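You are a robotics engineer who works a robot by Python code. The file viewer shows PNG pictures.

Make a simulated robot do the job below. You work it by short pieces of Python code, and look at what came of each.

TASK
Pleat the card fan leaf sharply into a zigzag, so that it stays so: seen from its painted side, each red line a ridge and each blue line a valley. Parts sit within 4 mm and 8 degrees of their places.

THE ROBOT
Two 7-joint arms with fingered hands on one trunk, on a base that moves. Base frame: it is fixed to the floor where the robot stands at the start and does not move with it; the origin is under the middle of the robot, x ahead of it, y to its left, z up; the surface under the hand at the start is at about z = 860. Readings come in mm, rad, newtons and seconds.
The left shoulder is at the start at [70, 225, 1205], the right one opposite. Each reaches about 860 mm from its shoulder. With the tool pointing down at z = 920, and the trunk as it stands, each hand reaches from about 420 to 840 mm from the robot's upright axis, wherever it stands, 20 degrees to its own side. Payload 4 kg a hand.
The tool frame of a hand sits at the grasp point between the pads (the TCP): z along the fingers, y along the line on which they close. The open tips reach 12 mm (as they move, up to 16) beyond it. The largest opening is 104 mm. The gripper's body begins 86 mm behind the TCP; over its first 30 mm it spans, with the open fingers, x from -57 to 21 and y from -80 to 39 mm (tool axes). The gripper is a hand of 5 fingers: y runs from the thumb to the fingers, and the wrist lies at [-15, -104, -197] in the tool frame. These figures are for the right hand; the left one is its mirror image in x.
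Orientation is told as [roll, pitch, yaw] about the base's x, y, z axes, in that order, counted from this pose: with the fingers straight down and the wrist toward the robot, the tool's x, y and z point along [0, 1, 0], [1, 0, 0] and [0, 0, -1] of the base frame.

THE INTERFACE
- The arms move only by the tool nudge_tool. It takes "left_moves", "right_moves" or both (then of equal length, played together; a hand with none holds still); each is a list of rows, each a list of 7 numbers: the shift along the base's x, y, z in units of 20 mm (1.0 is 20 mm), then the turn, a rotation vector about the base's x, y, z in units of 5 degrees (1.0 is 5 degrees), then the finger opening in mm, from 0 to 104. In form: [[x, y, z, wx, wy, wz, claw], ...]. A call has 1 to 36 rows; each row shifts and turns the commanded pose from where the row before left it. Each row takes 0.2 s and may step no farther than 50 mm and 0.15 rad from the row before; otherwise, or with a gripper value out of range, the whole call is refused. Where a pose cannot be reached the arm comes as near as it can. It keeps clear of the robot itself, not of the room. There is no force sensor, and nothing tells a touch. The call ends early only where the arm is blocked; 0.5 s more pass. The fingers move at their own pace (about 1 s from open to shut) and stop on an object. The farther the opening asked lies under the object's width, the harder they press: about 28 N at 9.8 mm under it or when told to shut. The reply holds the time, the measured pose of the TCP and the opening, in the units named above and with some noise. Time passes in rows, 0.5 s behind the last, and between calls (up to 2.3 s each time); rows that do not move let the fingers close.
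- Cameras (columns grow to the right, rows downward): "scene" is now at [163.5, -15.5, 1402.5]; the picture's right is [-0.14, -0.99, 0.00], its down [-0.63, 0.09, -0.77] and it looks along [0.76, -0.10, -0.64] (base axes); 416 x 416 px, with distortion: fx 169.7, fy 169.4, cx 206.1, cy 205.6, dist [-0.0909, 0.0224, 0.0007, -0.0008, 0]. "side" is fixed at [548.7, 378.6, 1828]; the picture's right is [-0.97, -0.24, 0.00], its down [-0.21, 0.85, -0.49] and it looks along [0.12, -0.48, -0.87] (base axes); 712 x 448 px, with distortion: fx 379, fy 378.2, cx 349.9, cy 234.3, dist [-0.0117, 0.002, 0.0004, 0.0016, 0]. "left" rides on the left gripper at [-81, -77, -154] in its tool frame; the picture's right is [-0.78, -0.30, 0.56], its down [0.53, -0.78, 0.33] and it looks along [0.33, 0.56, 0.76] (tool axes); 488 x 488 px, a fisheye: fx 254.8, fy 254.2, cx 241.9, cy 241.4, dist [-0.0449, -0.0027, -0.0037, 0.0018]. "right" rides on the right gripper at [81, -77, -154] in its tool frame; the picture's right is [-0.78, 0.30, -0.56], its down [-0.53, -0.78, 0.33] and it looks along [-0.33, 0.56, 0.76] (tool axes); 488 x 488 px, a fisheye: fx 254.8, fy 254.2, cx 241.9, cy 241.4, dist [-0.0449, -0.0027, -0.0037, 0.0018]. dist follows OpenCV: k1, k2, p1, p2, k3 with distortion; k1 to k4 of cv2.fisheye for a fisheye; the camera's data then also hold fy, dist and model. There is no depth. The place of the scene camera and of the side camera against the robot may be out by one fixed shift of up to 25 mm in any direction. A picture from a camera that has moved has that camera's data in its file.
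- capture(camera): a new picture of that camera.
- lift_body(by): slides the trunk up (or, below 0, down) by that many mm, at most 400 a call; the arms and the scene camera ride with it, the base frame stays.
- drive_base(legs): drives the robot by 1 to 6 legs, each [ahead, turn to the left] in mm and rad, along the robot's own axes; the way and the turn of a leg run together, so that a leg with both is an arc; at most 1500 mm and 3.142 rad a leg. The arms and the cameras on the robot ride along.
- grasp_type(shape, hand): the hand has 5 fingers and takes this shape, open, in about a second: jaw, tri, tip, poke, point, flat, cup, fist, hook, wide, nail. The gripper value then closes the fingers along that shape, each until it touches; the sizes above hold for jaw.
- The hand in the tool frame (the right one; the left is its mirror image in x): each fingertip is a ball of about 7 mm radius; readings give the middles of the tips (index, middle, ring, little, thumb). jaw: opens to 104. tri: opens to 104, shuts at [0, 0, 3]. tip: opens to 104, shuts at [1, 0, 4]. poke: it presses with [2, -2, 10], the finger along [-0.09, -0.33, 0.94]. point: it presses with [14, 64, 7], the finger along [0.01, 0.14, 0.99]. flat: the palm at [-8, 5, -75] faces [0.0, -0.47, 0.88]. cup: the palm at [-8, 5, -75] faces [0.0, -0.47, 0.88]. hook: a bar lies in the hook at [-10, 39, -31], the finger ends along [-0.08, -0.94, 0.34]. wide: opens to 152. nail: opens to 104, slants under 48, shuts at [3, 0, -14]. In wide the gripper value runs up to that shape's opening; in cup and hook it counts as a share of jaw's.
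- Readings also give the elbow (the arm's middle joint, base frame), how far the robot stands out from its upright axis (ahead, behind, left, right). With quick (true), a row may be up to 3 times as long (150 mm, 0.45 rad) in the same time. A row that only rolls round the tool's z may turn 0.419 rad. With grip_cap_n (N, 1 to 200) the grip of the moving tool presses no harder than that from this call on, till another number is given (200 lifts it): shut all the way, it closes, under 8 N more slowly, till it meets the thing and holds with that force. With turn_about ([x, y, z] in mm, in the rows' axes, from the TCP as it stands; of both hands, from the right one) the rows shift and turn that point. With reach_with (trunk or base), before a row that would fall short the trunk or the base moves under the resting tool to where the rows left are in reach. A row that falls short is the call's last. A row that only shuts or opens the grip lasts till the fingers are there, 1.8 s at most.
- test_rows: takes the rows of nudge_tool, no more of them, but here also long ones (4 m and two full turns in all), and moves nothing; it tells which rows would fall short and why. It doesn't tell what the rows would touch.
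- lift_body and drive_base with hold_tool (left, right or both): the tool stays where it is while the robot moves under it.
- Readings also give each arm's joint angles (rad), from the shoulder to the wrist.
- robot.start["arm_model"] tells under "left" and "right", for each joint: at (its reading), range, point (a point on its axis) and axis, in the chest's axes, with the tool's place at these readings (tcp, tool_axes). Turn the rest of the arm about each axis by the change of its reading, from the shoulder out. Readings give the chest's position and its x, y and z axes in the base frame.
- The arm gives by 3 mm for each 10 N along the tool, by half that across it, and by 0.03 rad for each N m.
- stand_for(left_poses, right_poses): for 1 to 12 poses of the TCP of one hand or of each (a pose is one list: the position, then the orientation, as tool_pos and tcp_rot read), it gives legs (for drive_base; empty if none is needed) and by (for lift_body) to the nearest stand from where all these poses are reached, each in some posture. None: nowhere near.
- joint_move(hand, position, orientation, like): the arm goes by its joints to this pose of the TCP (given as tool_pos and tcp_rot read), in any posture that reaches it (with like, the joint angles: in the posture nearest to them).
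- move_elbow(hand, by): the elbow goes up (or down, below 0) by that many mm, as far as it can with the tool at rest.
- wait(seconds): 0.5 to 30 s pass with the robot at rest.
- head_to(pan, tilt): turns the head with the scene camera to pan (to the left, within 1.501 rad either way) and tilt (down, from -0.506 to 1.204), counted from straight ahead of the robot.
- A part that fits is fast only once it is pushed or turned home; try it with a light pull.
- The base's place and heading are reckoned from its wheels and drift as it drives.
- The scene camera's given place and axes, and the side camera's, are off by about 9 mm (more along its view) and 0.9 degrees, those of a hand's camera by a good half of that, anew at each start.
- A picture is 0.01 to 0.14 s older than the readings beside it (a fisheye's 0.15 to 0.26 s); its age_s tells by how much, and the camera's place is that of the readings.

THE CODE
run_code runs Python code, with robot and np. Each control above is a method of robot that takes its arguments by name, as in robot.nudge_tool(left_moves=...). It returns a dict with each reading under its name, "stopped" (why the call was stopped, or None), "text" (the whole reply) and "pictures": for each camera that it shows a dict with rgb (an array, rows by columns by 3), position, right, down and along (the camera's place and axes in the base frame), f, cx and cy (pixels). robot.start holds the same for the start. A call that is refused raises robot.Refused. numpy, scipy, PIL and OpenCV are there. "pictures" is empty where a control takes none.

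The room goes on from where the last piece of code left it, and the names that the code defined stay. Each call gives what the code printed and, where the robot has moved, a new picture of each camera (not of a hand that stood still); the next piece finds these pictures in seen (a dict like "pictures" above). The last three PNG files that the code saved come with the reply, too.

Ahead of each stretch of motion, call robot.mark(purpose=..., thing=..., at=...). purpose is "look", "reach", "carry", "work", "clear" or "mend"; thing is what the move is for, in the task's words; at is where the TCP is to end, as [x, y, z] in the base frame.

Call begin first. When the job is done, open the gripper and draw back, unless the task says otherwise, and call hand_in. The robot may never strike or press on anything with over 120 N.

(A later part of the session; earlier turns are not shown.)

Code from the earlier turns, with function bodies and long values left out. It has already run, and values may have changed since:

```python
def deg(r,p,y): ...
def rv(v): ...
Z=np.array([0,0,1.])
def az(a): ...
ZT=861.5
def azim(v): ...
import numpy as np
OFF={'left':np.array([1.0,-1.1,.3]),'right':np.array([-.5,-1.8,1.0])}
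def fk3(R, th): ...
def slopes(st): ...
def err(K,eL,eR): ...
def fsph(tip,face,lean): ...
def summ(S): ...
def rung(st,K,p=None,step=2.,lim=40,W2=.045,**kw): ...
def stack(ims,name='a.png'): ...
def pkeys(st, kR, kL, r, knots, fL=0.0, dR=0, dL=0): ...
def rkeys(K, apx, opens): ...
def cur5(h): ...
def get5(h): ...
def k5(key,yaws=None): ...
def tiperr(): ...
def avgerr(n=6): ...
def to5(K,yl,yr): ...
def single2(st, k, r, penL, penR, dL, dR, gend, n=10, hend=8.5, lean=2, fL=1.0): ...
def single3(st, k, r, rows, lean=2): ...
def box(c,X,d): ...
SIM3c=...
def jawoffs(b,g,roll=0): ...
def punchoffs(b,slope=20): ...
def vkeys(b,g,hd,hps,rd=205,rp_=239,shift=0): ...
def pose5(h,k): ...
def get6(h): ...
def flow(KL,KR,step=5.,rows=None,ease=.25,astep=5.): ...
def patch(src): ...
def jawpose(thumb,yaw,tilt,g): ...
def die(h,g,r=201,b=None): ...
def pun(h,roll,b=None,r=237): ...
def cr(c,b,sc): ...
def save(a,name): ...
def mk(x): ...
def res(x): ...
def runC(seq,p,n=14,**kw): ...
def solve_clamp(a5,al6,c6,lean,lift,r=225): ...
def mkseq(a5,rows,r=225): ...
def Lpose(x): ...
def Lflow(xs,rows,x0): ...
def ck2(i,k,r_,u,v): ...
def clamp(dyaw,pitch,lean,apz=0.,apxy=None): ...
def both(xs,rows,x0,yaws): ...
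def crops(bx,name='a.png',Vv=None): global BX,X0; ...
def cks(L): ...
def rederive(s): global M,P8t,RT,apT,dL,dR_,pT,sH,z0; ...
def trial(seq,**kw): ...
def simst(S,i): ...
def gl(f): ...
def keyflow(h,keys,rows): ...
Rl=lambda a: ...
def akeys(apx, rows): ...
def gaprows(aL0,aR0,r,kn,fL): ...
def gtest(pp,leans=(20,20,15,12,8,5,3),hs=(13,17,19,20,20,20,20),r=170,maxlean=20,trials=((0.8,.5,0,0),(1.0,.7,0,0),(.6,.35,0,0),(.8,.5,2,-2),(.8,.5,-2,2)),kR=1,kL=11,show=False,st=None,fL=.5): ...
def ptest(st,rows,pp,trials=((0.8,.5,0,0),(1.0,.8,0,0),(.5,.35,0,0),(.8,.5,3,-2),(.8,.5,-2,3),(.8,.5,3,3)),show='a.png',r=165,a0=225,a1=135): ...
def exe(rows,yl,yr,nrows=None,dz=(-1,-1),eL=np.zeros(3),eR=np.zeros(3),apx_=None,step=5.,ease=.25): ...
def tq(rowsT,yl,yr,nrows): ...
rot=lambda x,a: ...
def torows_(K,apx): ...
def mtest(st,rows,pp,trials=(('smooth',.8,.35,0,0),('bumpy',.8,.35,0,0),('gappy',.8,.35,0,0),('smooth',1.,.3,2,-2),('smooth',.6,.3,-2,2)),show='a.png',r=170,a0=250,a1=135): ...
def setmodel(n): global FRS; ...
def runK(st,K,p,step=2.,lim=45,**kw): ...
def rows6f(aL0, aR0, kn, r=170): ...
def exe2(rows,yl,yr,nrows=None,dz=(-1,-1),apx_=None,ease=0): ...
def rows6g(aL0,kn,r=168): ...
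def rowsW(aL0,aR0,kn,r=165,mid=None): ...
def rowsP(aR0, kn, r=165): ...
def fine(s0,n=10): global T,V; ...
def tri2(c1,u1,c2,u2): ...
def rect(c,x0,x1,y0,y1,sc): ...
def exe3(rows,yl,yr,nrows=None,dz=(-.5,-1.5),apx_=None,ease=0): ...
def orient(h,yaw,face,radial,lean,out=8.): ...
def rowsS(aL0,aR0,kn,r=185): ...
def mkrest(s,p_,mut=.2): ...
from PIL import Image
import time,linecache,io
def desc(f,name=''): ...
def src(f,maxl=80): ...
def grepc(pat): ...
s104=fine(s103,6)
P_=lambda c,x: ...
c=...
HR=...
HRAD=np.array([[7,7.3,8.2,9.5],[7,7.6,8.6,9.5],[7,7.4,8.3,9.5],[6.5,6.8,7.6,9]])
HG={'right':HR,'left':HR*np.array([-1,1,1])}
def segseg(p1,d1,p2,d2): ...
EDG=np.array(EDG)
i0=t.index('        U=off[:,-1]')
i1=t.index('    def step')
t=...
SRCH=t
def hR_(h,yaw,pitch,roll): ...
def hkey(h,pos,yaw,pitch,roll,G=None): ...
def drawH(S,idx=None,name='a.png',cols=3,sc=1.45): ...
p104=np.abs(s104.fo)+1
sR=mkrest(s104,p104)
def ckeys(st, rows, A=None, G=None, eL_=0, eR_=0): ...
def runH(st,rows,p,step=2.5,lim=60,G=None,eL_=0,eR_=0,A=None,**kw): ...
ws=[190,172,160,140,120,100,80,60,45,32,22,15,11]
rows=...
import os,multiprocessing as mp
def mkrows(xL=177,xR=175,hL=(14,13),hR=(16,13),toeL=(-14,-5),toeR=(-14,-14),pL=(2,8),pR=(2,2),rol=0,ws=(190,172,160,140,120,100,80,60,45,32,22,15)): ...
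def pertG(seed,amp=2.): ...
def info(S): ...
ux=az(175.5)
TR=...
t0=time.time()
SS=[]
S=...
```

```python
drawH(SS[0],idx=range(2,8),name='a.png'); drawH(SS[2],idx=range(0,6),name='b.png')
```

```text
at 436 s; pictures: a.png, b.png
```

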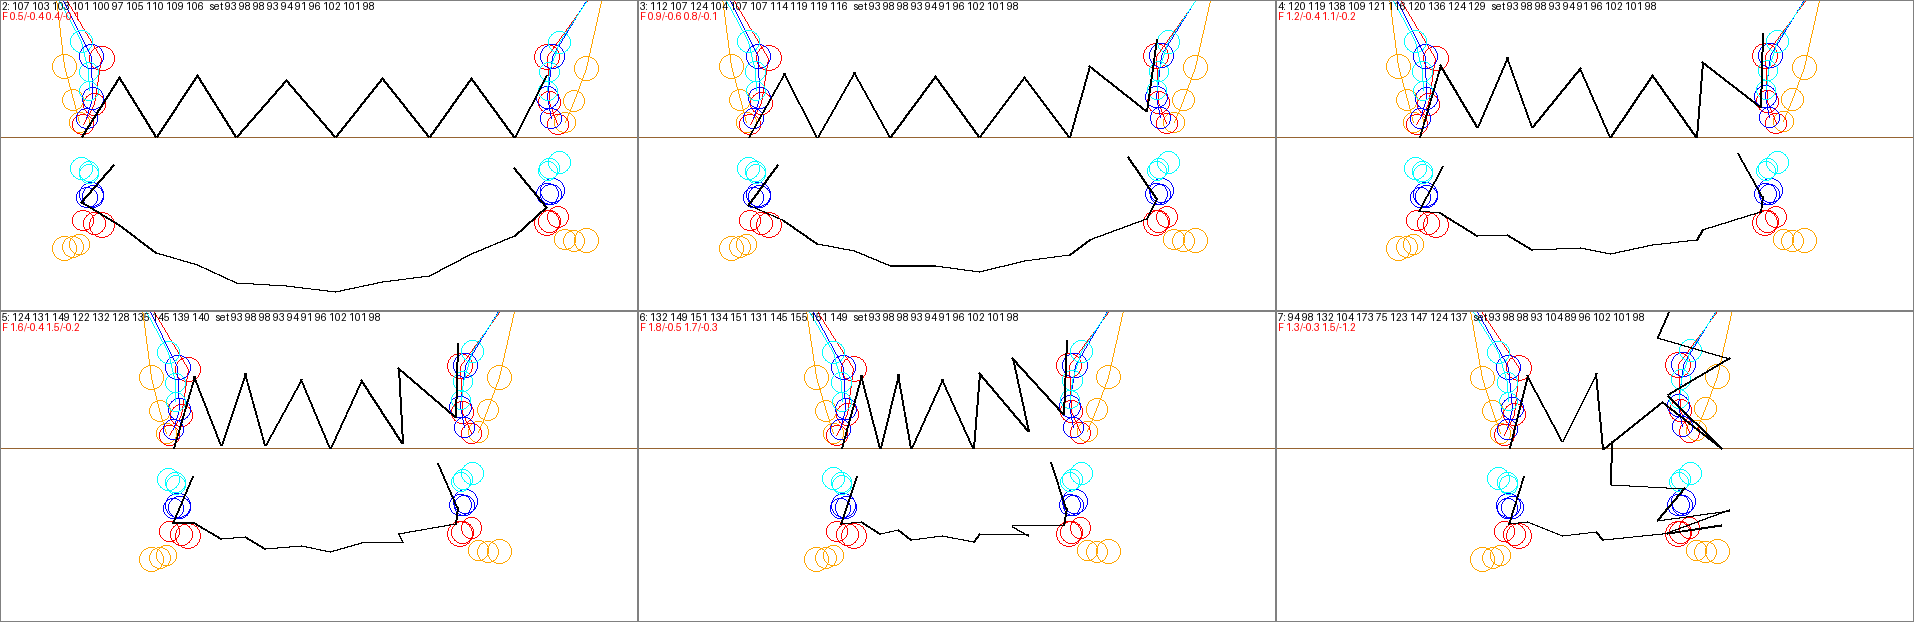

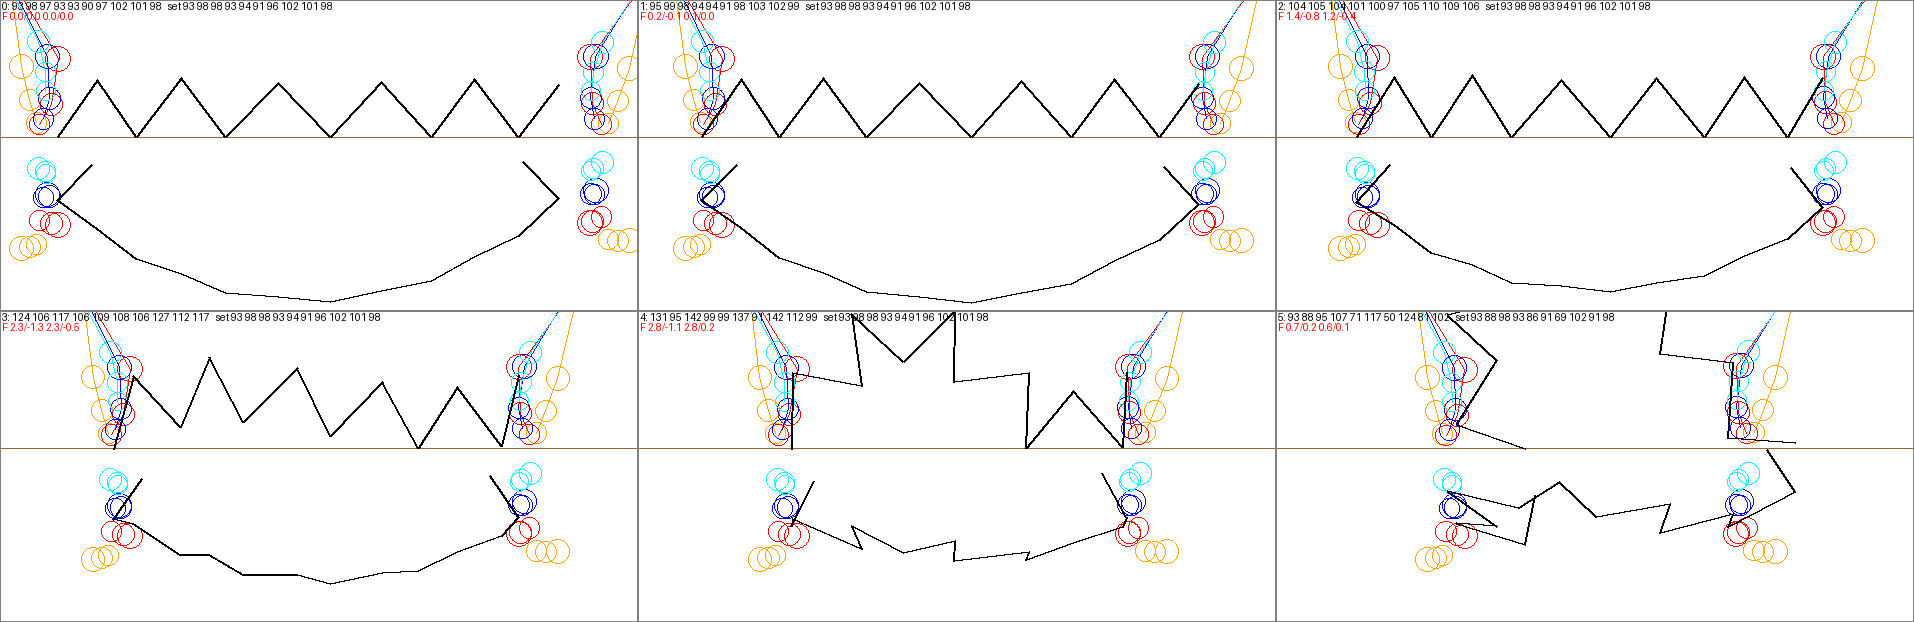

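```python
ST=[dict(muf=.2,mut=.15),dict(muf=.35,mut=.2,k=2.4),dict(muf=.25,mut=.15,k=4)]
def brief(S):
    up=max((a[2]+fk3(R,th)[0][1::2,2]*200).max() for a,R,th,*_ in S.rec); return '[min %3d up %2d n%2d]'%(S.p.min(),up,len(S.rec))
t0=time.time()
for pL in (16,24):
    for pR in (8,14,20):
        print(pL,pR,' '.join(brief(runH(sR,mkrows(pL=(3,pL),pR=(3,pR)),p104,step=3.5,**kw)) for kw in ST),round(time.time()-t0))
```

```text
16 8 [min  91 up 90 n 8] [min 104 up  5 n12] [min  91 up 79 n 8] 11
16 14 [min  91 up 103 n10] [min 104 up  3 n12] [min 104 up  9 n12] 23
16 20 [min 104 up  9 n12] [min 104 up  2 n12] [min 104 up  4 n12] 35
24 8 [min  91 up 88 n 8] [min 104 up  5 n12] [min  91 up 94 n 8] 46
24 14 [min  91 up 124 n 9] [min 104 up  3 n12] [min 104 up 13 n12] 59
24 20 [min 104 up 12 n12] [min 104 up  3 n12] [min 104 up  4 n12] 71
at 436 s; pictures: none, as the robot has not moved
```

```python
def mkrows(xL=177,xR=175,hL=(14,13),hR=(16,13),toeL=(-14,-5),toeR=(-14,-14),pL=(3,20),pR=(3,20),pw=(20,100),rol=0,ws=(195,175,160,140,120,100,80,60,45,32,23,17)):
    I=np.interp
    return [(w-4*w/172,xL,I(w,[15,80],hL),I(w,[20,60],toeL),I(w,pw,pL),rol, w+12*w/172,xR,I(w,[15,172],hR),I(w,[20,60],toeR),I(w,pw,pR),rol) for w in ws]
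ST=[dict(muf=.15,mut=.15),dict(muf=.2,mut=.15,k=4),dict(muf=.6,mut=.3,k=2.4)]
t0=time.time()
for kw0 in [dict(),dict(pw=(17,60)),dict(pw=(17,60),pR=(3,26)),dict(pw=(17,60),pR=(8,24),pL=(0,18)),dict(pw=(17,60),hR=(22,18)),dict(pw=(17,60),hR=(13,13),hL=(13,13))]:
    print(kw0,' '.join(brief(runH(sR,mkrows(**kw0),p104,step=3.5,**kw)) for kw in ST),round(time.time()-t0))
```

```text
{} [min 104 up 37 n12] [min  91 up 108 n10] [min 104 up  2 n12] 14
{'pw': (17, 60)} [min 104 up 19 n12] [min 104 up 15 n12] [min 104 up  2 n12] 23
{'pw': (17, 60), 'pR': (3, 26)} [min 104 up 17 n12] [min 104 up  7 n12] [min 104 up  3 n12] 33
{'pw': (17, 60), 'pR': (8, 24), 'pL': (0, 18)} [min 104 up 17 n12] [min 104 up  4 n12] [min 104 up 10 n12] 41
{'pw': (17, 60), 'hR': (22, 18)} [min 104 up 20 n12] [min 103 up 14 n12] [min 104 up  3 n12] 49
{'pw': (17, 60), 'hR': (13, 13), 'hL': (13, 13)} [min 104 up 18 n12] [min 104 up 13 n12] [min 104 up  2 n12] 58
at 436 s; pictures: none, as the robot has not moved
```

```python
B=dict(pw=(17,60),pR=(5,24),pL=(3,20),hL=(14,13.5),hR=(15,13.5))
rows=mkrows(**B); rel=mkrows(ws=(30,50,80,120,160,190,205),**B)
S=runH(sR,rows+rel,p104,step=3,muf=.35,mut=.2); print(info(S),np.round(S.a-np.r_[sR.ap[:2],0])); drawH(S,idx=[0,1,2,4,6,8,9,10,11,12,13,14,15,16,17],name='a.png'); simst(S,-1).info()
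```

```text
set 104 104 104 104 104 104 104 104 104 104 up 4 Fmax 8 rT 278 279 n19 [ 7. -8. -0.]
apex [698.3  16.8 861.5] edge_d 222.5 folds [-103.3  103.9 -104.9  103.5 -104.9  103.8 -104.8  103.5 -104.6  103.4]
 azim [-145.5 -153.1 -160.5 -167.8 -175.2  177.4  170.   162.6  155.2  147.8  140.4  133. ]
 z_out [40.2 -0.  41.3 -0.  41.1 -0.  41.2 -0.  41.1 -0.  41.1 -0. ]
 z_in [13.7 -0.  14.  -0.  14.  -0.  14.  -0.  14.  -0.  14.  -0. ]
 d_out [  2.6 -13.4 -18.7 -26.7 -23.7 -23.5 -12.5  -4.1  14.3  30.4  55.   77.7]
at 436 s; pictures: a.png
```

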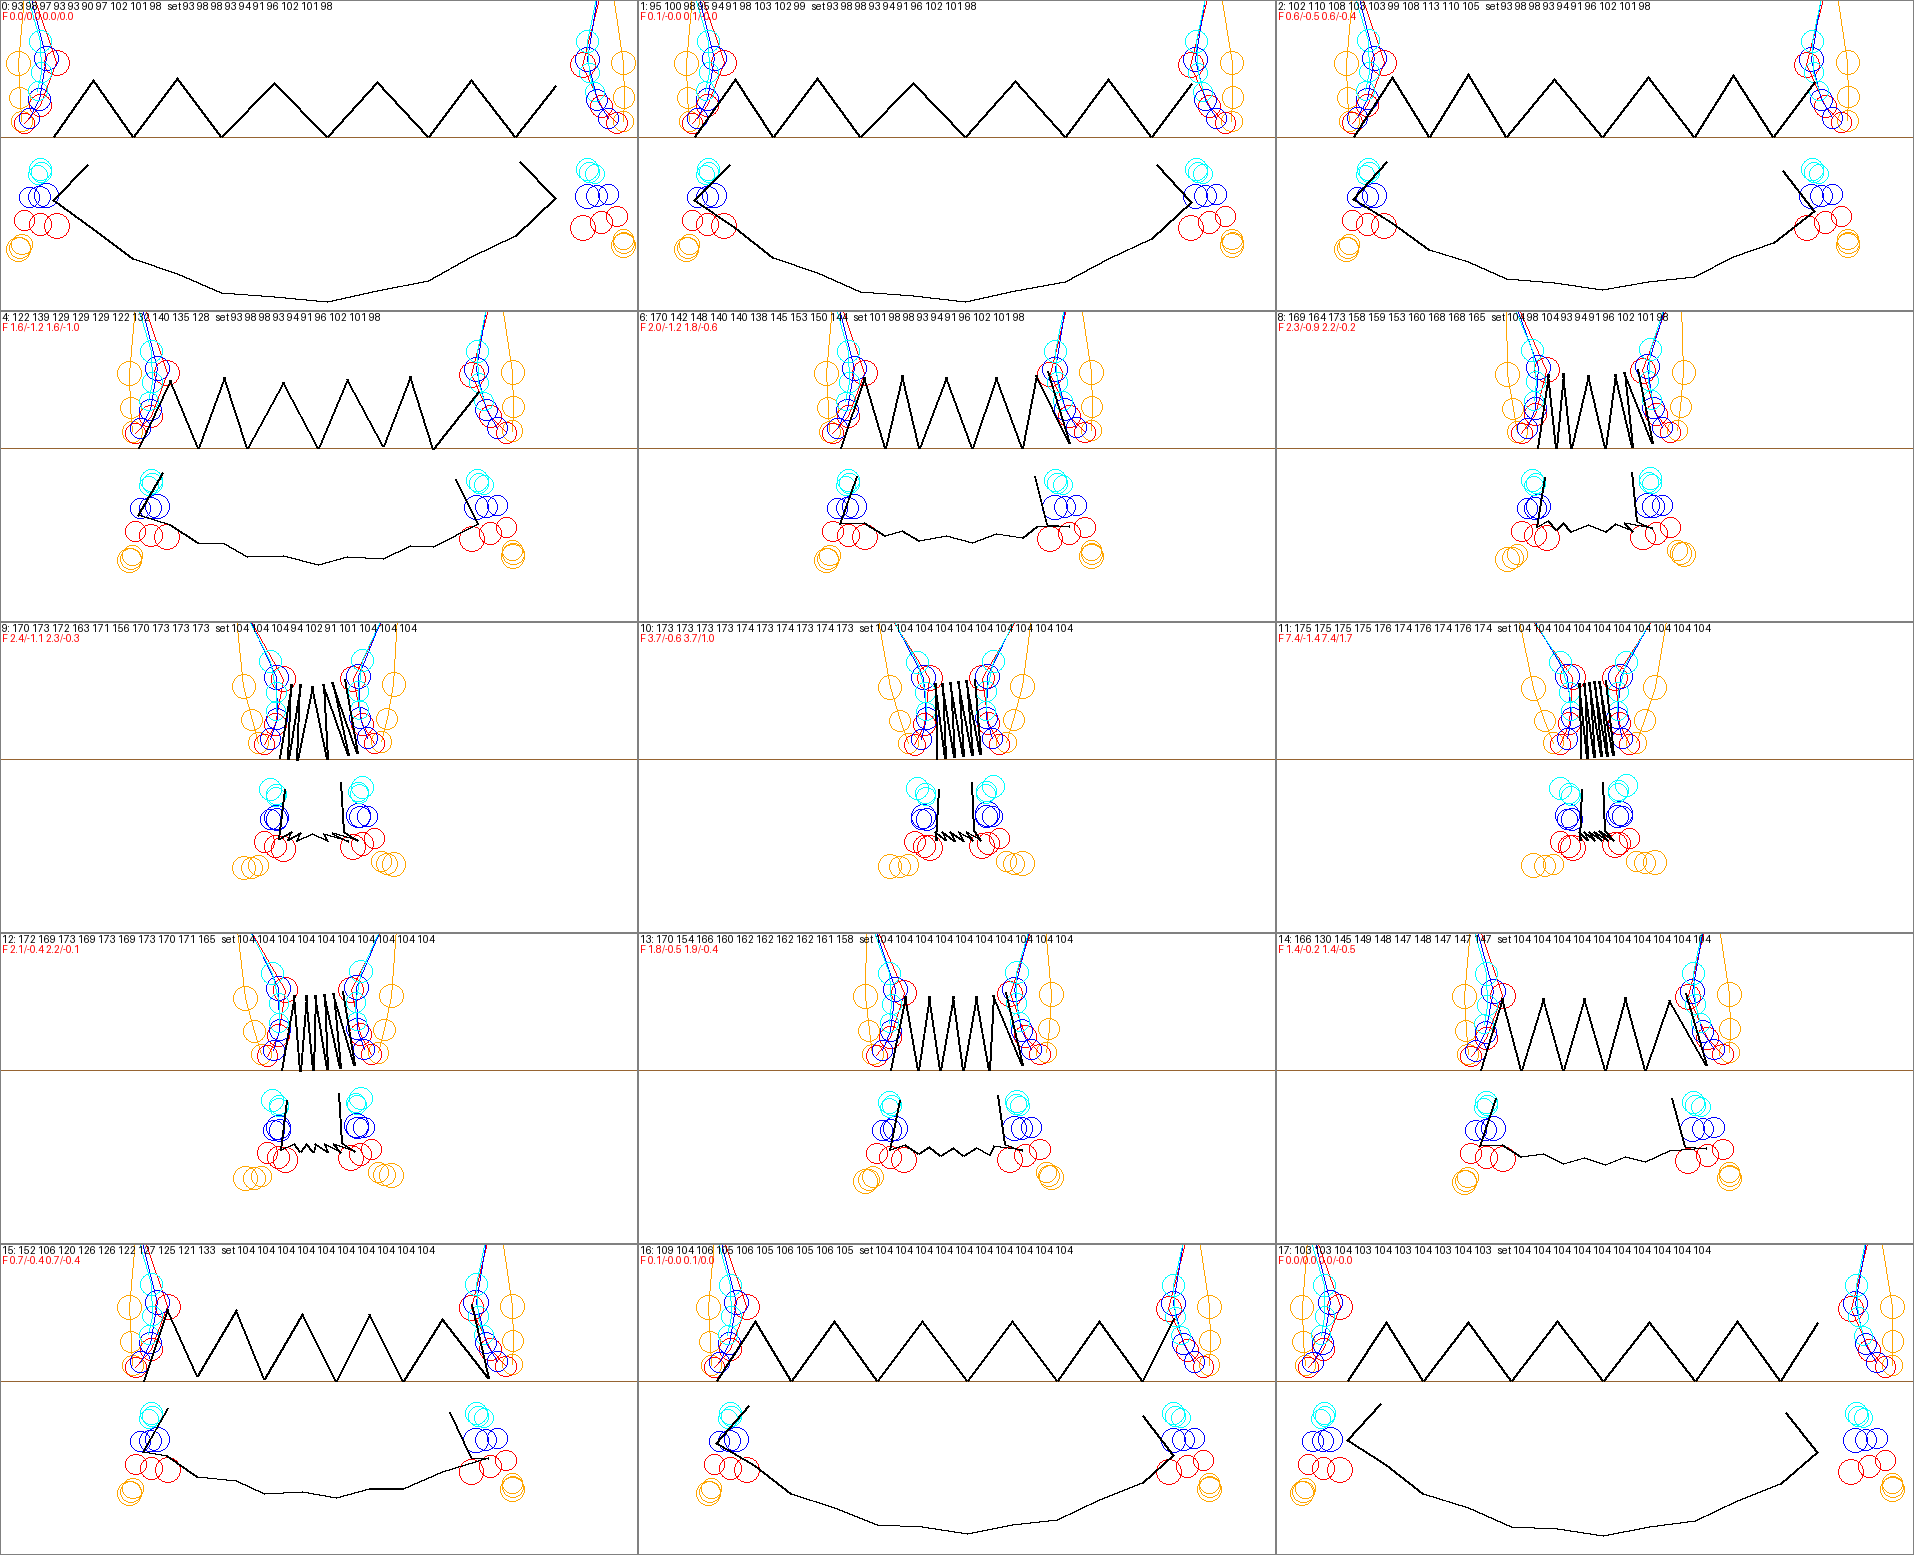

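```python
B=dict(pw=(17,60),pR=(5,22),pL=(3,20),hL=(14,13.5),hR=(15,13.5))
def shift(rows,dx,dy):
    out=[]
    for r in rows:
        r=list(r); r[1]-=dx; r[7]-=dx; r[0]+=dy; r[6]-=dy; out.append(tuple(r))
    return out
def full(B): return mkrows(ws=(195,175,162),**B)+shift(mkrows(ws=(158,140,120,100,80,60,45,32,23,17),**B),100,30)
TR=[dict(muf=.2,mut=.3),dict(muf=.9,mut=.4),dict(muf=.35,mut=.2,eL_=ux*7,eR_=ux*7),dict(muf=.35,mut=.2,eL_=-ux*7,eR_=-ux*7),dict(muf=.35,mut=.2,k=2.4,eL_=ux*5+Z*3,eR_=-ux*5-Z*2),dict(muf=.35,mut=.2,k=2.4,eL_=-ux*5-Z*2,eR_=ux*5+Z*3),dict(muf=.3,mut=.2,G=pertG(1,3)),dict(muf=.3,mut=.2,G=pertG(2,3)),dict(muf=.3,mut=.2,k=3,G=pertG(3,3)),dict(muf=.3,mut=.2,k=3,G=pertG(4,3)),dict(muf=.3,mut=.4,k=.3,G=pertG(5,3))]
t0=time.time(); SS=[]
for i,kw in enumerate(TR):
    S=runH(sR,full(B),p104,step=3.5,**kw); SS.append(S); print(i,info(S),'after push',np.round(S.rec[3][0]-np.r_[sR.ap[:2],0]),round(time.time()-t0))
print(OFF)
```

```text
0 set 104 104 104 104 104 104 104 104 104 104 up 6 Fmax 7 rT 234 233 n13 after push [111.  14.  -0.] 3
1 set 104 104 104 104 104 104 104 104 104 104 up 2 Fmax 8 rT 237 231 n13 after push [110.  15.   0.] 7
2 set 93 98 93 93 81 91 78 102 99 98 up 85 Fmax 2 rT 238 267 n7 after push [114.  27.  -0.] 10
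3 set 93 98 98 93 66 91 70 102 96 98 up 121 Fmax 2 rT 201 244 n8 after push [106.  31.   0.] 12
4 set 104 104 104 104 104 104 104 104 104 102 up 3 Fmax 16 rT 237 238 n13 after push [111.  21.   0.] 16
5 set 93 98 98 93 92 91 80 102 99 98 up 95 Fmax 4 rT 242 257 n6 after push [120.  19.   0.] 19
6 set 104 104 104 104 104 104 104 104 104 104 up 3 Fmax 8 rT 236 233 n13 after push [111.  14.  -0.] 22
7 set 93 90 98 93 67 91 76 102 96 82 up 102 Fmax 2 rT 242 236 n8 after push [110.  15.  -0.] 24
8 set 93 67 98 93 73 104 66 102 101 73 up 123 Fmax 50 rT 219 243 n8 after push [108.  17.   0.] 27
9 set 93 98 91 93 86 91 87 102 101 98 up 92 Fmax 5 rT 244 239 n6 after push [109.  13.   0.] 30
10 set 104 104 104 104 104 104 104 104 104 104 up 4 Fmax 3 rT 237 236 n13 after push [112.  13.  -0.] 33
{'left': array([-1.3, -1.1, -0.6]), 'right': array([-0.2, -1.1,  2.5])}
at 436 s; pictures: none, as the robot has not moved
```

```python
def multi(L,name):
    ims=[]
    for S,idx in L:
        drawH(S,idx=idx,name='tmp.png',cols=3); ims.append(np.array(Image.open('tmp.png').convert('RGB')))
    save(np.vstack(ims),name)
multi([(SS[i],range(len(SS[i].rec)-4,len(SS[i].rec)-1)) for i in (2,3,5)],'a.png'); multi([(SS[i],range(len(SS[i].rec)-4,len(SS[i].rec)-1)) for i in (7,8,9)],'b.png')
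```

```text
at 436 s; pictures: a.png, tmp.png, b.png
```

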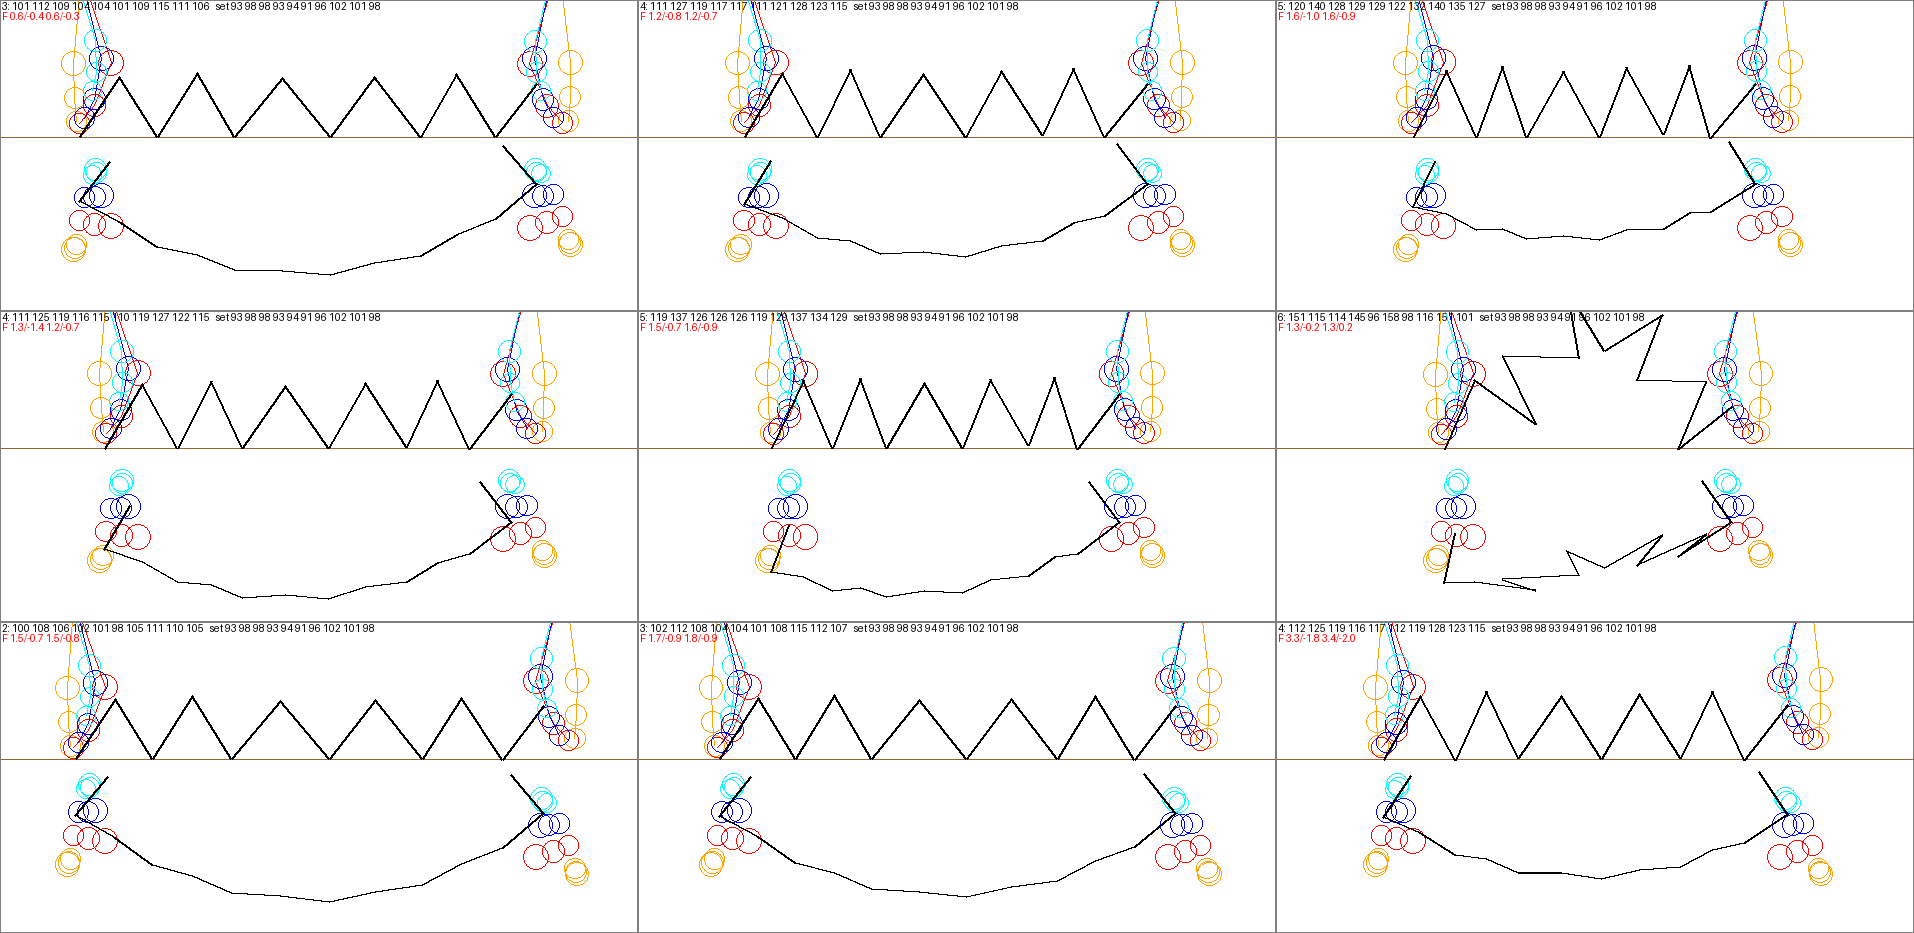

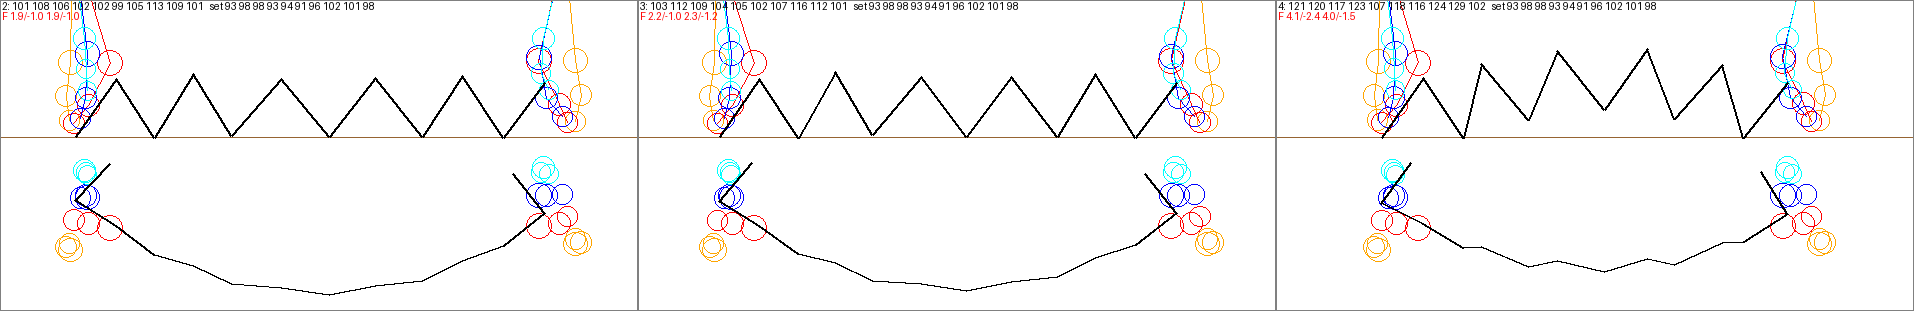

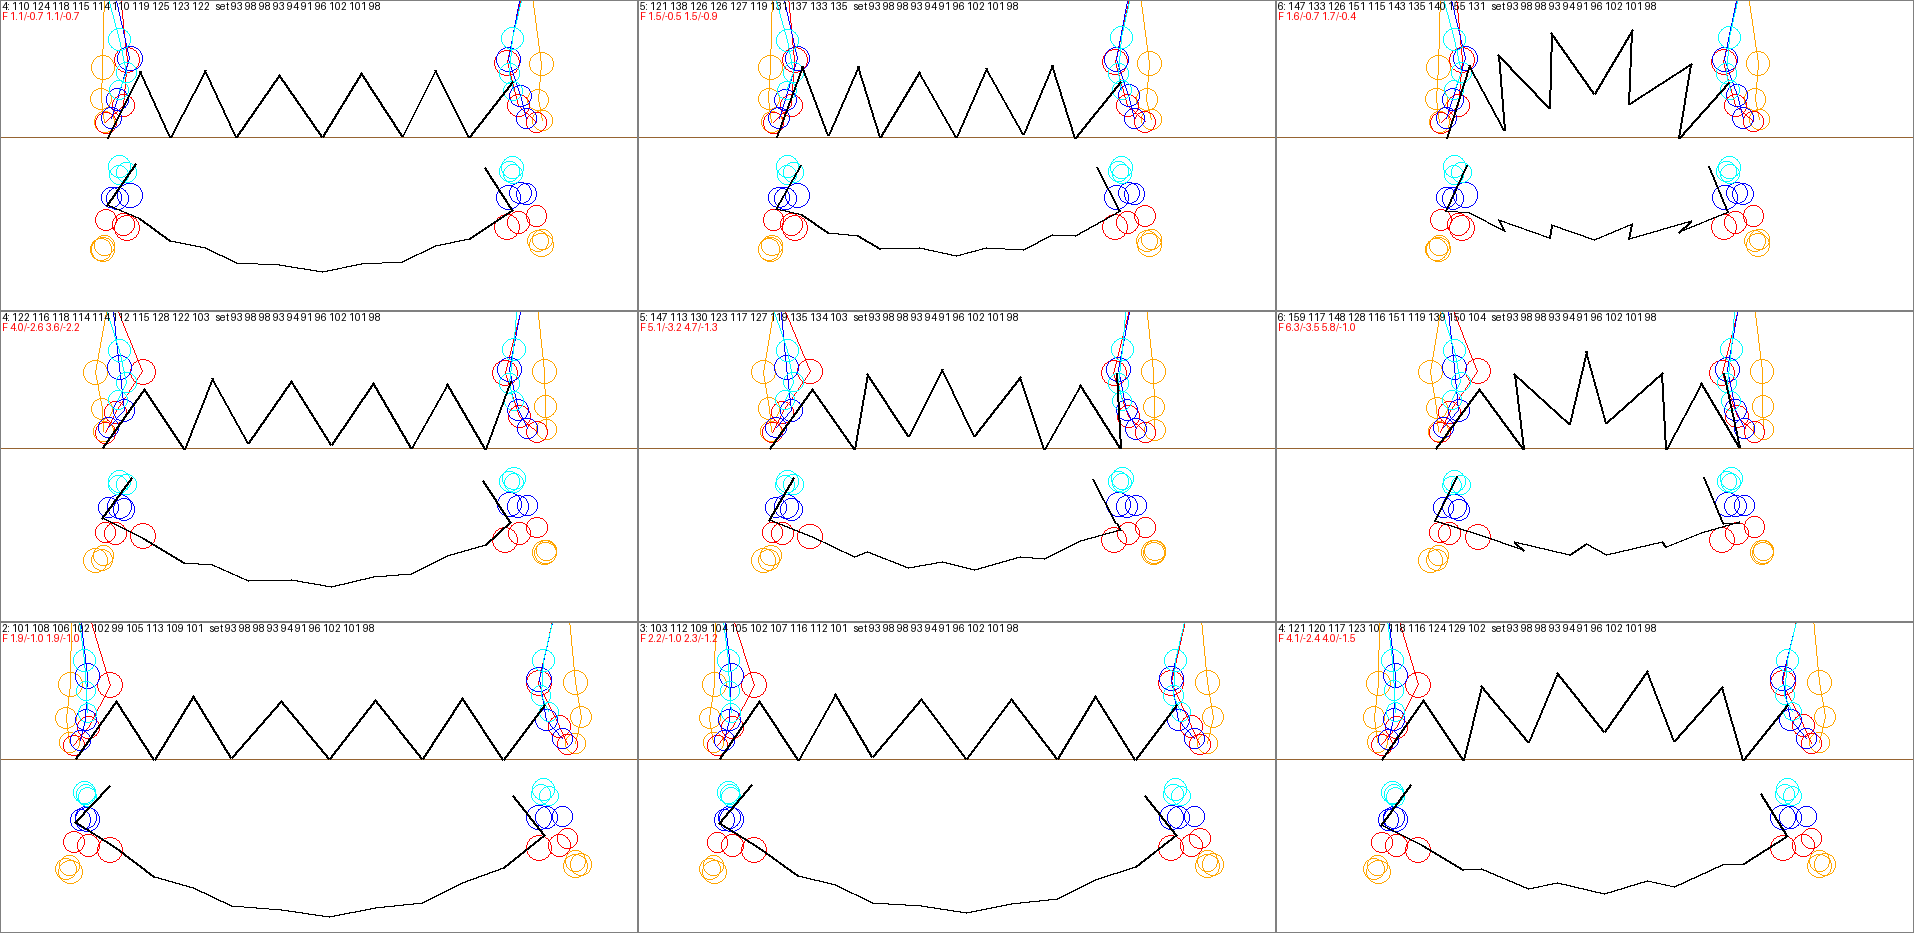

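```python
NM=['pL170','pL130','pL90','pL50','hL170','hL110','hL50','tL170','tL90','pR170','pR140','pR110','pR70','pR35','hR170','hR130','hR70','tR170','tR90']
MU0=np.array([15,14,11,7, 13.5,14,14, -3,-5, 3,8,15,18,12, 14,17,16, -14,-14.]); SD0=np.array([6,6,6,5, 2,3,3, 8,8, 4,6,6,6,4, 3,4,4, 6,6.])
LO=np.array([0,0,0,0, 12.5,12.5,12.5, -25,-25, -2,-2,-2,-2,0, 12.5,12.5,12.5, -30,-30.])
def prow(x,w,xL=178.,xR=175.):
    I=np.interp
    return (w-4*w/172,xL,I(w,[17,50,110,170],[14,x[6],x[5],x[4]]),I(w,[20,90,170],[-14,x[8],x[7]]),I(w,[17,50,90,130,170],[3,x[3],x[2],x[1],x[0]]),0,
            w+8*w/172,xR,I(w,[17,70,130,170],[15,x[16],x[15],x[14]]),I(w,[20,90,170],[-14,x[18],x[17]]),I(w,[17,35,70,110,140,170],[5,x[13],x[12],x[11],x[10],x[9]]),0)
WS=(192,180,170,160,150,140,130,120,110,100,90,80,70,60,50,42,35,28,21)
def scen(seed,ga=2.):
    g=np.random.default_rng(seed)
    return dict(muf=g.uniform(.22,.6),mut=g.uniform(.12,.3),k=float(np.exp(g.uniform(np.log(.7),np.log(4)))),G=pertG(seed+10**6,ga),eL_=ux*g.normal(0,1.5)+Z*g.normal(0,1),eR_=ux*g.normal(0,1.5)+Z*g.normal(0,1))
def lifts(S): return np.array([a[2]+fk3(R,th)[0][1::2,2]*200 for a,R,th,*_ in S.rec])
def job(a):
    x,seed=a
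    try: S=runH(sR,[prow(x,w) for w in WS],p104,step=5.1,lim=38,**scen(seed))
    except Exception as e: return 60.,0,0
    L=lifts(S); up=max(L[:,1:5].max(),L[:,0].max()-8); bad=len(S.rec)<len(WS) or S.p.min()<100
    return (45.+15*(1-len(S.rec)/len(WS)) if bad else min(up,40)),len(S.rec),S.p.min()
HIST=[]
def gen(mu,sd,n,seed):
    g=np.random.default_rng(seed); X=np.maximum(mu+sd*g.normal(size=(n,len(mu))),LO); A=[(x,seed*1000+i//4) for i,x in enumerate(X)]
    with mp.get_context('fork').Pool(2) as P: r=P.map(job,A,chunksize=2)
    c=np.array([q[0] for q in r]); HIST.append((X,c,np.array([a[1] for a in A]),np.array([q[1] for q in r]))); return X,c
t0=time.time(); X,c=gen(MU0,SD0,60,1); print(time.time()-t0,(c>44).mean(),np.round(np.sort(c)))
```

```text
Traceback (most recent call last):
  File "code307", line 24, in <module>
    t0=time.time(); X,c=gen(MU0,SD0,60,1); print(time.time()-t0,(c>44).mean(),np.round(np.sort(c)))
                        ~~~^^^^^^^^^^^^^^
  File "code307", line 22, in gen
    with mp.get_context('fork').Pool(2) as P: r=P.map(job,A,chunksize=2)
                                                ~~~~~^^^^^^^^^^^^^^^^^^^
_pickle.PicklingError: Can't pickle <function job at 0x7fe75d39a980>: attribute lookup job on __main__ failed
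at 436 s; pictures: none, as the robot has not moved
```

```python
def pmap(f,A):
    cx=mp.get_context('fork'); a,b=cx.Pipe(False)
    def w(): b.send([f(x) for x in A[1::2]])
    p=cx.Process(target=w); p.start(); r0=[f(x) for x in A[0::2]]; r1=a.recv(); p.join()
    out=[None]*len(A); out[0::2]=r0; out[1::2]=r1; return out
def gen(mu,sd,n,seed):
    g=np.random.default_rng(seed); X=np.maximum(mu+sd*g.normal(size=(n,len(mu))),LO); A=[(x,seed*1000+i//6) for i,x in enumerate(X)]
    r=pmap(job,A); c=np.array([q[0] for q in r]); HIST.append((X,c,np.array([a[1] for a in A]),np.array([q[1] for q in r]))); return X,c
t0=time.time(); X,c=gen(MU0,SD0,60,1); print(time.time()-t0,(c>44).mean(),np.round(np.sort(c)))
```

```text
70.868643283844 0.16666666666666666 [ 1.  1.  2.  2.  2.  2.  2.  2.  2.  2.  2.  2.  2.  2.  2.  3.  3.  3.  3.  3.  3.  3.  3.  4.  4.  4.  4.  5.  6.  6.  6.  7.  8.  8.  9.  9.  9.  9. 10.
 10. 10. 11. 11. 12. 13. 13. 14. 14. 15. 18. 45. 48. 52. 53. 53. 53. 54. 55. 55. 55.]
at 436 s; pictures: none, as the robot has not moved
```

```python
t0=time.time(); X,c=gen(MU0,SD0,180,2); print(time.time()-t0,(c>44).mean())
```

```text
294.6557312011719 0.3888888888888889
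at 436 s; pictures: none, as the robot has not moved
```

```python
t0=time.time(); X,c=gen(MU0,SD0,180,3); print(time.time()-t0,(c>44).mean())
def regress(H,mu,sd,lam=8.):
    X=np.vstack([h[0] for h in H]); c=np.concatenate([h[1] for h in H]); sds=np.concatenate([h[2] for h in H])
    sc=np.array([[scen(s)['muf']/.11,np.log(scen(s)['k'])/.5] for s in sds]); sc-=sc.mean(0)
    U=(X-mu)/sd; y=np.log(c+4); A=np.c_[np.ones(len(U)),U,U**2-1,sc]; w=np.linalg.solve(A.T@A+lam*np.diag(np.r_[0,np.ones(A.shape[1]-1)]),A.T@y); se=np.std(y-A@w)/np.sqrt(len(y))
    n=len(mu); print('se',round(se,3),'muf,k',np.round(w[-2:],2))
    for i in range(n): print('%6s mu %5.1f lin %5.2f quad %5.2f'%(NM[i],mu[i],w[1+i],w[1+n+i]))
    return w
w=regress(HIST,MU0,SD0); print(np.bincount(np.concatenate([h[3] for h in HIST])))
```

```text
260.7953338623047 0.4222222222222222
se 0.039 muf,k [0.14 0.48]
 pL170 mu  15.0 lin -0.01 quad  0.00
 pL130 mu  14.0 lin -0.10 quad  0.05
  pL90 mu  11.0 lin -0.15 quad  0.01
  pL50 mu   7.0 lin  0.02 quad -0.02
 hL170 mu  13.5 lin -0.13 quad  0.02
 hL110 mu  14.0 lin -0.06 quad  0.03
  hL50 mu  14.0 lin -0.05 quad -0.01
 tL170 mu  -3.0 lin  0.06 quad  0.05
  tL90 mu  -5.0 lin -0.01 quad -0.02
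 pR170 mu   3.0 lin  0.01 quad  0.02
 pR140 mu   8.0 lin -0.06 quad  0.06
 pR110 mu  15.0 lin  0.00 quad -0.01
  pR70 mu  18.0 lin  0.01 quad  0.01
  pR35 mu  12.0 lin  0.02 quad -0.01
 hR170 mu  14.0 lin  0.10 quad -0.06
 hR130 mu  17.0 lin -0.03 quad  0.00
  hR70 mu  16.0 lin -0.05 quad -0.05
 tR170 mu -14.0 lin -0.04 quad  0.04
  tR90 mu -14.0 lin  0.02 quad  0.09
[  0   0   0   0   0   0  11  11  24  35  26   2   5   2   0   2   0   1   0 301]
at 436 s; pictures: none, as the robot has not moved
```

```python
import re
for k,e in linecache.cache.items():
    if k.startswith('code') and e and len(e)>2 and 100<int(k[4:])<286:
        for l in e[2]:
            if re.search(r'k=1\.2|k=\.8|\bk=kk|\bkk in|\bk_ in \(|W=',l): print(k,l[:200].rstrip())
L=[(int(k[1:]),v) for k,v in list(globals().items()) if re.fullmatch(r's\d+',k) and hasattr(v,'fo')]
for n,v in sorted(L,key=lambda t:t[0]):
    if n>=25:
        E=v.M()[1]; print(n,' '.join('%4d'%x for x in v.fo),'|',' '.join('%3d'%x for x in (v.ap[2]-ZT+250*E[:,2])))
```

```text
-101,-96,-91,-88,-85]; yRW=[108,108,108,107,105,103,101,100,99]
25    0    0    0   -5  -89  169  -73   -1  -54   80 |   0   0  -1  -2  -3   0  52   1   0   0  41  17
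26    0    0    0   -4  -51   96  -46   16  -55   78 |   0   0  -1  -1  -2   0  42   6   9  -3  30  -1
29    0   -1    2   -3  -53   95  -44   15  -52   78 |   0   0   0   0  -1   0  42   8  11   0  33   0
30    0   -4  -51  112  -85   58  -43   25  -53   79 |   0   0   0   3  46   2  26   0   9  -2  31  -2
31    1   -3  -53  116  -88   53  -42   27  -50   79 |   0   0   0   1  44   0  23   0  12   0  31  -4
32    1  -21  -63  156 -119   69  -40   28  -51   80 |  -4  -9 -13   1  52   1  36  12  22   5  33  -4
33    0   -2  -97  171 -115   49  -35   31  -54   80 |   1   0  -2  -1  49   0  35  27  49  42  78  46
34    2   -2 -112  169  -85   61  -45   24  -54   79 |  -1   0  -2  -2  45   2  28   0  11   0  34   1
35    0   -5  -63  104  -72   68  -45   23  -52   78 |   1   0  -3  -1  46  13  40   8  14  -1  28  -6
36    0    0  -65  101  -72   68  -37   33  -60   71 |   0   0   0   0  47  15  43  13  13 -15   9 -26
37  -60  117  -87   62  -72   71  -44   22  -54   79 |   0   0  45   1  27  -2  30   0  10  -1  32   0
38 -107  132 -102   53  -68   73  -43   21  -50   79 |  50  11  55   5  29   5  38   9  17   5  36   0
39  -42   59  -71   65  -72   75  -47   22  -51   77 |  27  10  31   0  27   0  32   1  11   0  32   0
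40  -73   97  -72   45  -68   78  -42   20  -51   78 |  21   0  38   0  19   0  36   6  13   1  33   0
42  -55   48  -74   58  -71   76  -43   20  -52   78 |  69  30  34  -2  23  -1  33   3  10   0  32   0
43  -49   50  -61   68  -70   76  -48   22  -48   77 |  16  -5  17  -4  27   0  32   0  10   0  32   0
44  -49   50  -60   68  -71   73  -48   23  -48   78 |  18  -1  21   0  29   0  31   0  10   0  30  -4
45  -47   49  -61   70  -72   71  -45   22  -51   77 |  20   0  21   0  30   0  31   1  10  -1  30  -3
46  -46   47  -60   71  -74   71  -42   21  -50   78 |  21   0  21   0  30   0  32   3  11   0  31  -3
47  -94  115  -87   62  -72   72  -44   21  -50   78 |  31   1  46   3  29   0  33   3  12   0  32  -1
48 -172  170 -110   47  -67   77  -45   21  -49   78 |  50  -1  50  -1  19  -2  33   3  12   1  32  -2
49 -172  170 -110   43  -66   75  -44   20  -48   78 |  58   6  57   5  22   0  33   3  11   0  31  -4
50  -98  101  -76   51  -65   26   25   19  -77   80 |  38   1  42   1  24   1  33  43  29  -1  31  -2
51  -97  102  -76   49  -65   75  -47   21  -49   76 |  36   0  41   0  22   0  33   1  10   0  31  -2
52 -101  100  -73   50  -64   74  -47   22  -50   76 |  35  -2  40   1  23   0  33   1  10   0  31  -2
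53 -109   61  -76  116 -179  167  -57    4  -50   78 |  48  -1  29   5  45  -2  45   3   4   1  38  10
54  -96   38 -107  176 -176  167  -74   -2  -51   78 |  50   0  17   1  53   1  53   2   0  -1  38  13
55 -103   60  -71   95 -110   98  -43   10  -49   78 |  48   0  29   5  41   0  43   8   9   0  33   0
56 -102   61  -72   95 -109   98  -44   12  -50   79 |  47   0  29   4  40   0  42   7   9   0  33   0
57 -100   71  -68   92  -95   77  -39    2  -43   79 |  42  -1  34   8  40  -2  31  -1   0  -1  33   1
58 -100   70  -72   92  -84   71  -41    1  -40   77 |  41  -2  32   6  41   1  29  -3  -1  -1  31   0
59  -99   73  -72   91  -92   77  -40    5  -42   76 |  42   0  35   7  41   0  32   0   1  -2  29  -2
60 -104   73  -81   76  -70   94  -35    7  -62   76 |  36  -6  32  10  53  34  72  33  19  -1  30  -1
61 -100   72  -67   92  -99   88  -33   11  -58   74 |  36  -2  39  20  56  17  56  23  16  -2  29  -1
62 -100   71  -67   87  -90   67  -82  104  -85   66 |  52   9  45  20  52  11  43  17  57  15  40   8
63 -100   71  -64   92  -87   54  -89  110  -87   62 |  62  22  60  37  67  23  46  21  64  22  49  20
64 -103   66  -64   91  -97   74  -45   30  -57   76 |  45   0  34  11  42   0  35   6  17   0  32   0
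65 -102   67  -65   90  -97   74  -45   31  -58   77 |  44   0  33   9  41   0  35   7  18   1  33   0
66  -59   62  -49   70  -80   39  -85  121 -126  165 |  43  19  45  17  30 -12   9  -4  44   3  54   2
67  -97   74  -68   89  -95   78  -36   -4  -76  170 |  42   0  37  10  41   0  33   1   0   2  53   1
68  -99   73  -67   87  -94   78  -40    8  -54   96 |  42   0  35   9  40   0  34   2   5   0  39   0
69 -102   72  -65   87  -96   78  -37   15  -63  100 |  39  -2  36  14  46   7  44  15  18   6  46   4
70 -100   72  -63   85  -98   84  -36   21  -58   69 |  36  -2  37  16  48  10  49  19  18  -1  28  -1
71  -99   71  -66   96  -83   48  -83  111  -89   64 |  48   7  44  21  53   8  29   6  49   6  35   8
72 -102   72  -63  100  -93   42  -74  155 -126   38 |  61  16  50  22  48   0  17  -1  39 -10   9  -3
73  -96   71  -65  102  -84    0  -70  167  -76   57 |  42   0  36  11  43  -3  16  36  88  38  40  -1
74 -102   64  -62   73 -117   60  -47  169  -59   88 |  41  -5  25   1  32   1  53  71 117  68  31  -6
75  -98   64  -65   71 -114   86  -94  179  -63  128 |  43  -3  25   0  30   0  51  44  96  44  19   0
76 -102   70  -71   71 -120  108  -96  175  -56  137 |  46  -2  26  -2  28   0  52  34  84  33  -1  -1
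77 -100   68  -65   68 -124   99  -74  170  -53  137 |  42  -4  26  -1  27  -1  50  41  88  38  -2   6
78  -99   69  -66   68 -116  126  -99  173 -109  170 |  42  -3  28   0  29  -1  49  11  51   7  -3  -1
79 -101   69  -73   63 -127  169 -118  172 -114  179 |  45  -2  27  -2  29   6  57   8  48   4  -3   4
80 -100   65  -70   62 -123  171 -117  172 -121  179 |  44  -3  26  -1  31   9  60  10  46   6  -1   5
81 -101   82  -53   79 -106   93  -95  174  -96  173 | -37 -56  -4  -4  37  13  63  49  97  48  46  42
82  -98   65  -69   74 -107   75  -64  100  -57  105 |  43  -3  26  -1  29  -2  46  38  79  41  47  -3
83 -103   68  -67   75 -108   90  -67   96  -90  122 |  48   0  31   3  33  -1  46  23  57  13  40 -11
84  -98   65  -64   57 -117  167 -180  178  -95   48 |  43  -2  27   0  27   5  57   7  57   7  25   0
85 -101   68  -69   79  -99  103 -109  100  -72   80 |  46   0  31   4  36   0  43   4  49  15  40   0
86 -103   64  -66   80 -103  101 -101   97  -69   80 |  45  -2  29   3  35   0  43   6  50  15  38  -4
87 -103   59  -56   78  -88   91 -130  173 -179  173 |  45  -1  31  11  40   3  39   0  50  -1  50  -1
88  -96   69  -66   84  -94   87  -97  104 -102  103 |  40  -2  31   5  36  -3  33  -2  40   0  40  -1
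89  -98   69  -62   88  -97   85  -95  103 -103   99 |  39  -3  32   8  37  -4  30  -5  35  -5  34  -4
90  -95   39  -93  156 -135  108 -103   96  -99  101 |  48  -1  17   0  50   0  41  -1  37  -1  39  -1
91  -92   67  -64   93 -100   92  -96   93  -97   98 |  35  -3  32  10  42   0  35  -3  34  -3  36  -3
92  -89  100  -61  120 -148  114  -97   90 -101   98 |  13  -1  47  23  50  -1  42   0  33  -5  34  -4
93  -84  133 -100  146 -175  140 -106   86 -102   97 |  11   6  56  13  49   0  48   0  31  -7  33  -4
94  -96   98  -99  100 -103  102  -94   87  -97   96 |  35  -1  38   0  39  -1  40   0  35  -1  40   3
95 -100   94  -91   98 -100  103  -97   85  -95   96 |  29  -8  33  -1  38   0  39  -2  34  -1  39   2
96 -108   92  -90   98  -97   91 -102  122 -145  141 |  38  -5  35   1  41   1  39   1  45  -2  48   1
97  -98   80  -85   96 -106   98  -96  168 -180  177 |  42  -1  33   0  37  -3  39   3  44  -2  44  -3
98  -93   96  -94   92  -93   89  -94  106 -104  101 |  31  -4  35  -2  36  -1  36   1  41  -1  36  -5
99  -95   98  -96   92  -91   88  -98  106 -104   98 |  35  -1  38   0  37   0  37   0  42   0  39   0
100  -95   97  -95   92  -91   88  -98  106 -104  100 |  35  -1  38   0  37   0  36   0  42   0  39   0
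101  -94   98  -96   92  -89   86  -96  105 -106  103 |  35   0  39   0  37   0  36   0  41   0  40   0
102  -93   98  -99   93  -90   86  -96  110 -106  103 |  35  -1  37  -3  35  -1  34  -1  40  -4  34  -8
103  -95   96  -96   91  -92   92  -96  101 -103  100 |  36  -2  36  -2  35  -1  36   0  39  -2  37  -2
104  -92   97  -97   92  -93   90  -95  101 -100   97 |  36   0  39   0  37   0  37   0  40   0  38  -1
at 436 s; pictures: none, as the robot has not moved
```

```python
def scen(seed,ga=2.):
    g=np.random.default_rng(seed); kk=(.7,4) if seed<10000 else (.6,2.6)
    return dict(muf=g.uniform(.22,.6),mut=g.uniform(.12,.3),k=float(np.exp(g.uniform(np.log(kk[0]),np.log(kk[1])))),G=pertG(seed+10**6,ga),eL_=ux*g.normal(0,1.5)+Z*g.normal(0,1),eR_=ux*g.normal(0,1.5)+Z*g.normal(0,1))
MU1=np.array([16,18,17,8, 17,16,15, -7,-5, 2,10,15,17,11, 13,18,18, -13,-14.]); SD1=SD0*.8
t0=time.time(); X,c=gen(MU1,SD1,180,11); print(time.time()-t0,(c>44).mean())
```

```text
261.6713140010834 0.14444444444444443
at 436 s; pictures: none, as the robot has not moved
```

```python
t0=time.time(); X,c=gen(MU1,SD1,180,12); print(time.time()-t0,(c>44).mean())
w=regress(HIST[3:],MU1,SD1); print(np.bincount(np.concatenate([h[3] for h in HIST[3:]])))
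cc=np.concatenate([h[1] for h in HIST[3:]]); ks=np.array([scen(s)['k'] for h in HIST[3:] for s in h[2]])
for a_,b_ in ((.6,.9),(.9,1.3),(1.3,1.8),(1.8,2.6)): m=(ks>a_)&(ks<=b_); print(a_,b_,m.sum(),(cc[m]>44).mean().round(2))
```

```text
268.3967683315277 0.13333333333333333
se 0.034 muf,k [-0.02  0.35]
 pL170 mu  16.0 lin  0.02 quad -0.01
 pL130 mu  18.0 lin  0.05 quad  0.01
  pL90 mu  17.0 lin  0.00 quad  0.07
  pL50 mu   8.0 lin  0.01 quad -0.00
 hL170 mu  17.0 lin  0.06 quad  0.02
 hL110 mu  16.0 lin -0.05 quad  0.00
  hL50 mu  15.0 lin  0.01 quad  0.04
 tL170 mu  -7.0 lin -0.03 quad -0.04
  tL90 mu  -5.0 lin  0.04 quad -0.03
 pR170 mu   2.0 lin  0.02 quad -0.01
 pR140 mu  10.0 lin -0.11 quad  0.00
 pR110 mu  15.0 lin  0.00 quad -0.04
  pR70 mu  17.0 lin  0.02 quad -0.03
  pR35 mu  11.0 lin -0.01 quad  0.00
 hR170 mu  13.0 lin -0.18 quad  0.11
 hR130 mu  18.0 lin -0.03 quad -0.01
  hR70 mu  18.0 lin -0.05 quad  0.01
 tR170 mu -13.0 lin  0.01 quad -0.01
  tR90 mu -14.0 lin -0.05 quad  0.03
[  0   0   0   0   0   0   1   3   1   2   7   4   5   2   4   0   0   0   0 331]
0.6 0.9 78 0.0
0.9 1.3 96 0.07
1.3 1.8 84 0.05
1.8 2.6 102 0.38
at 436 s; pictures: none, as the robot has not moved
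```

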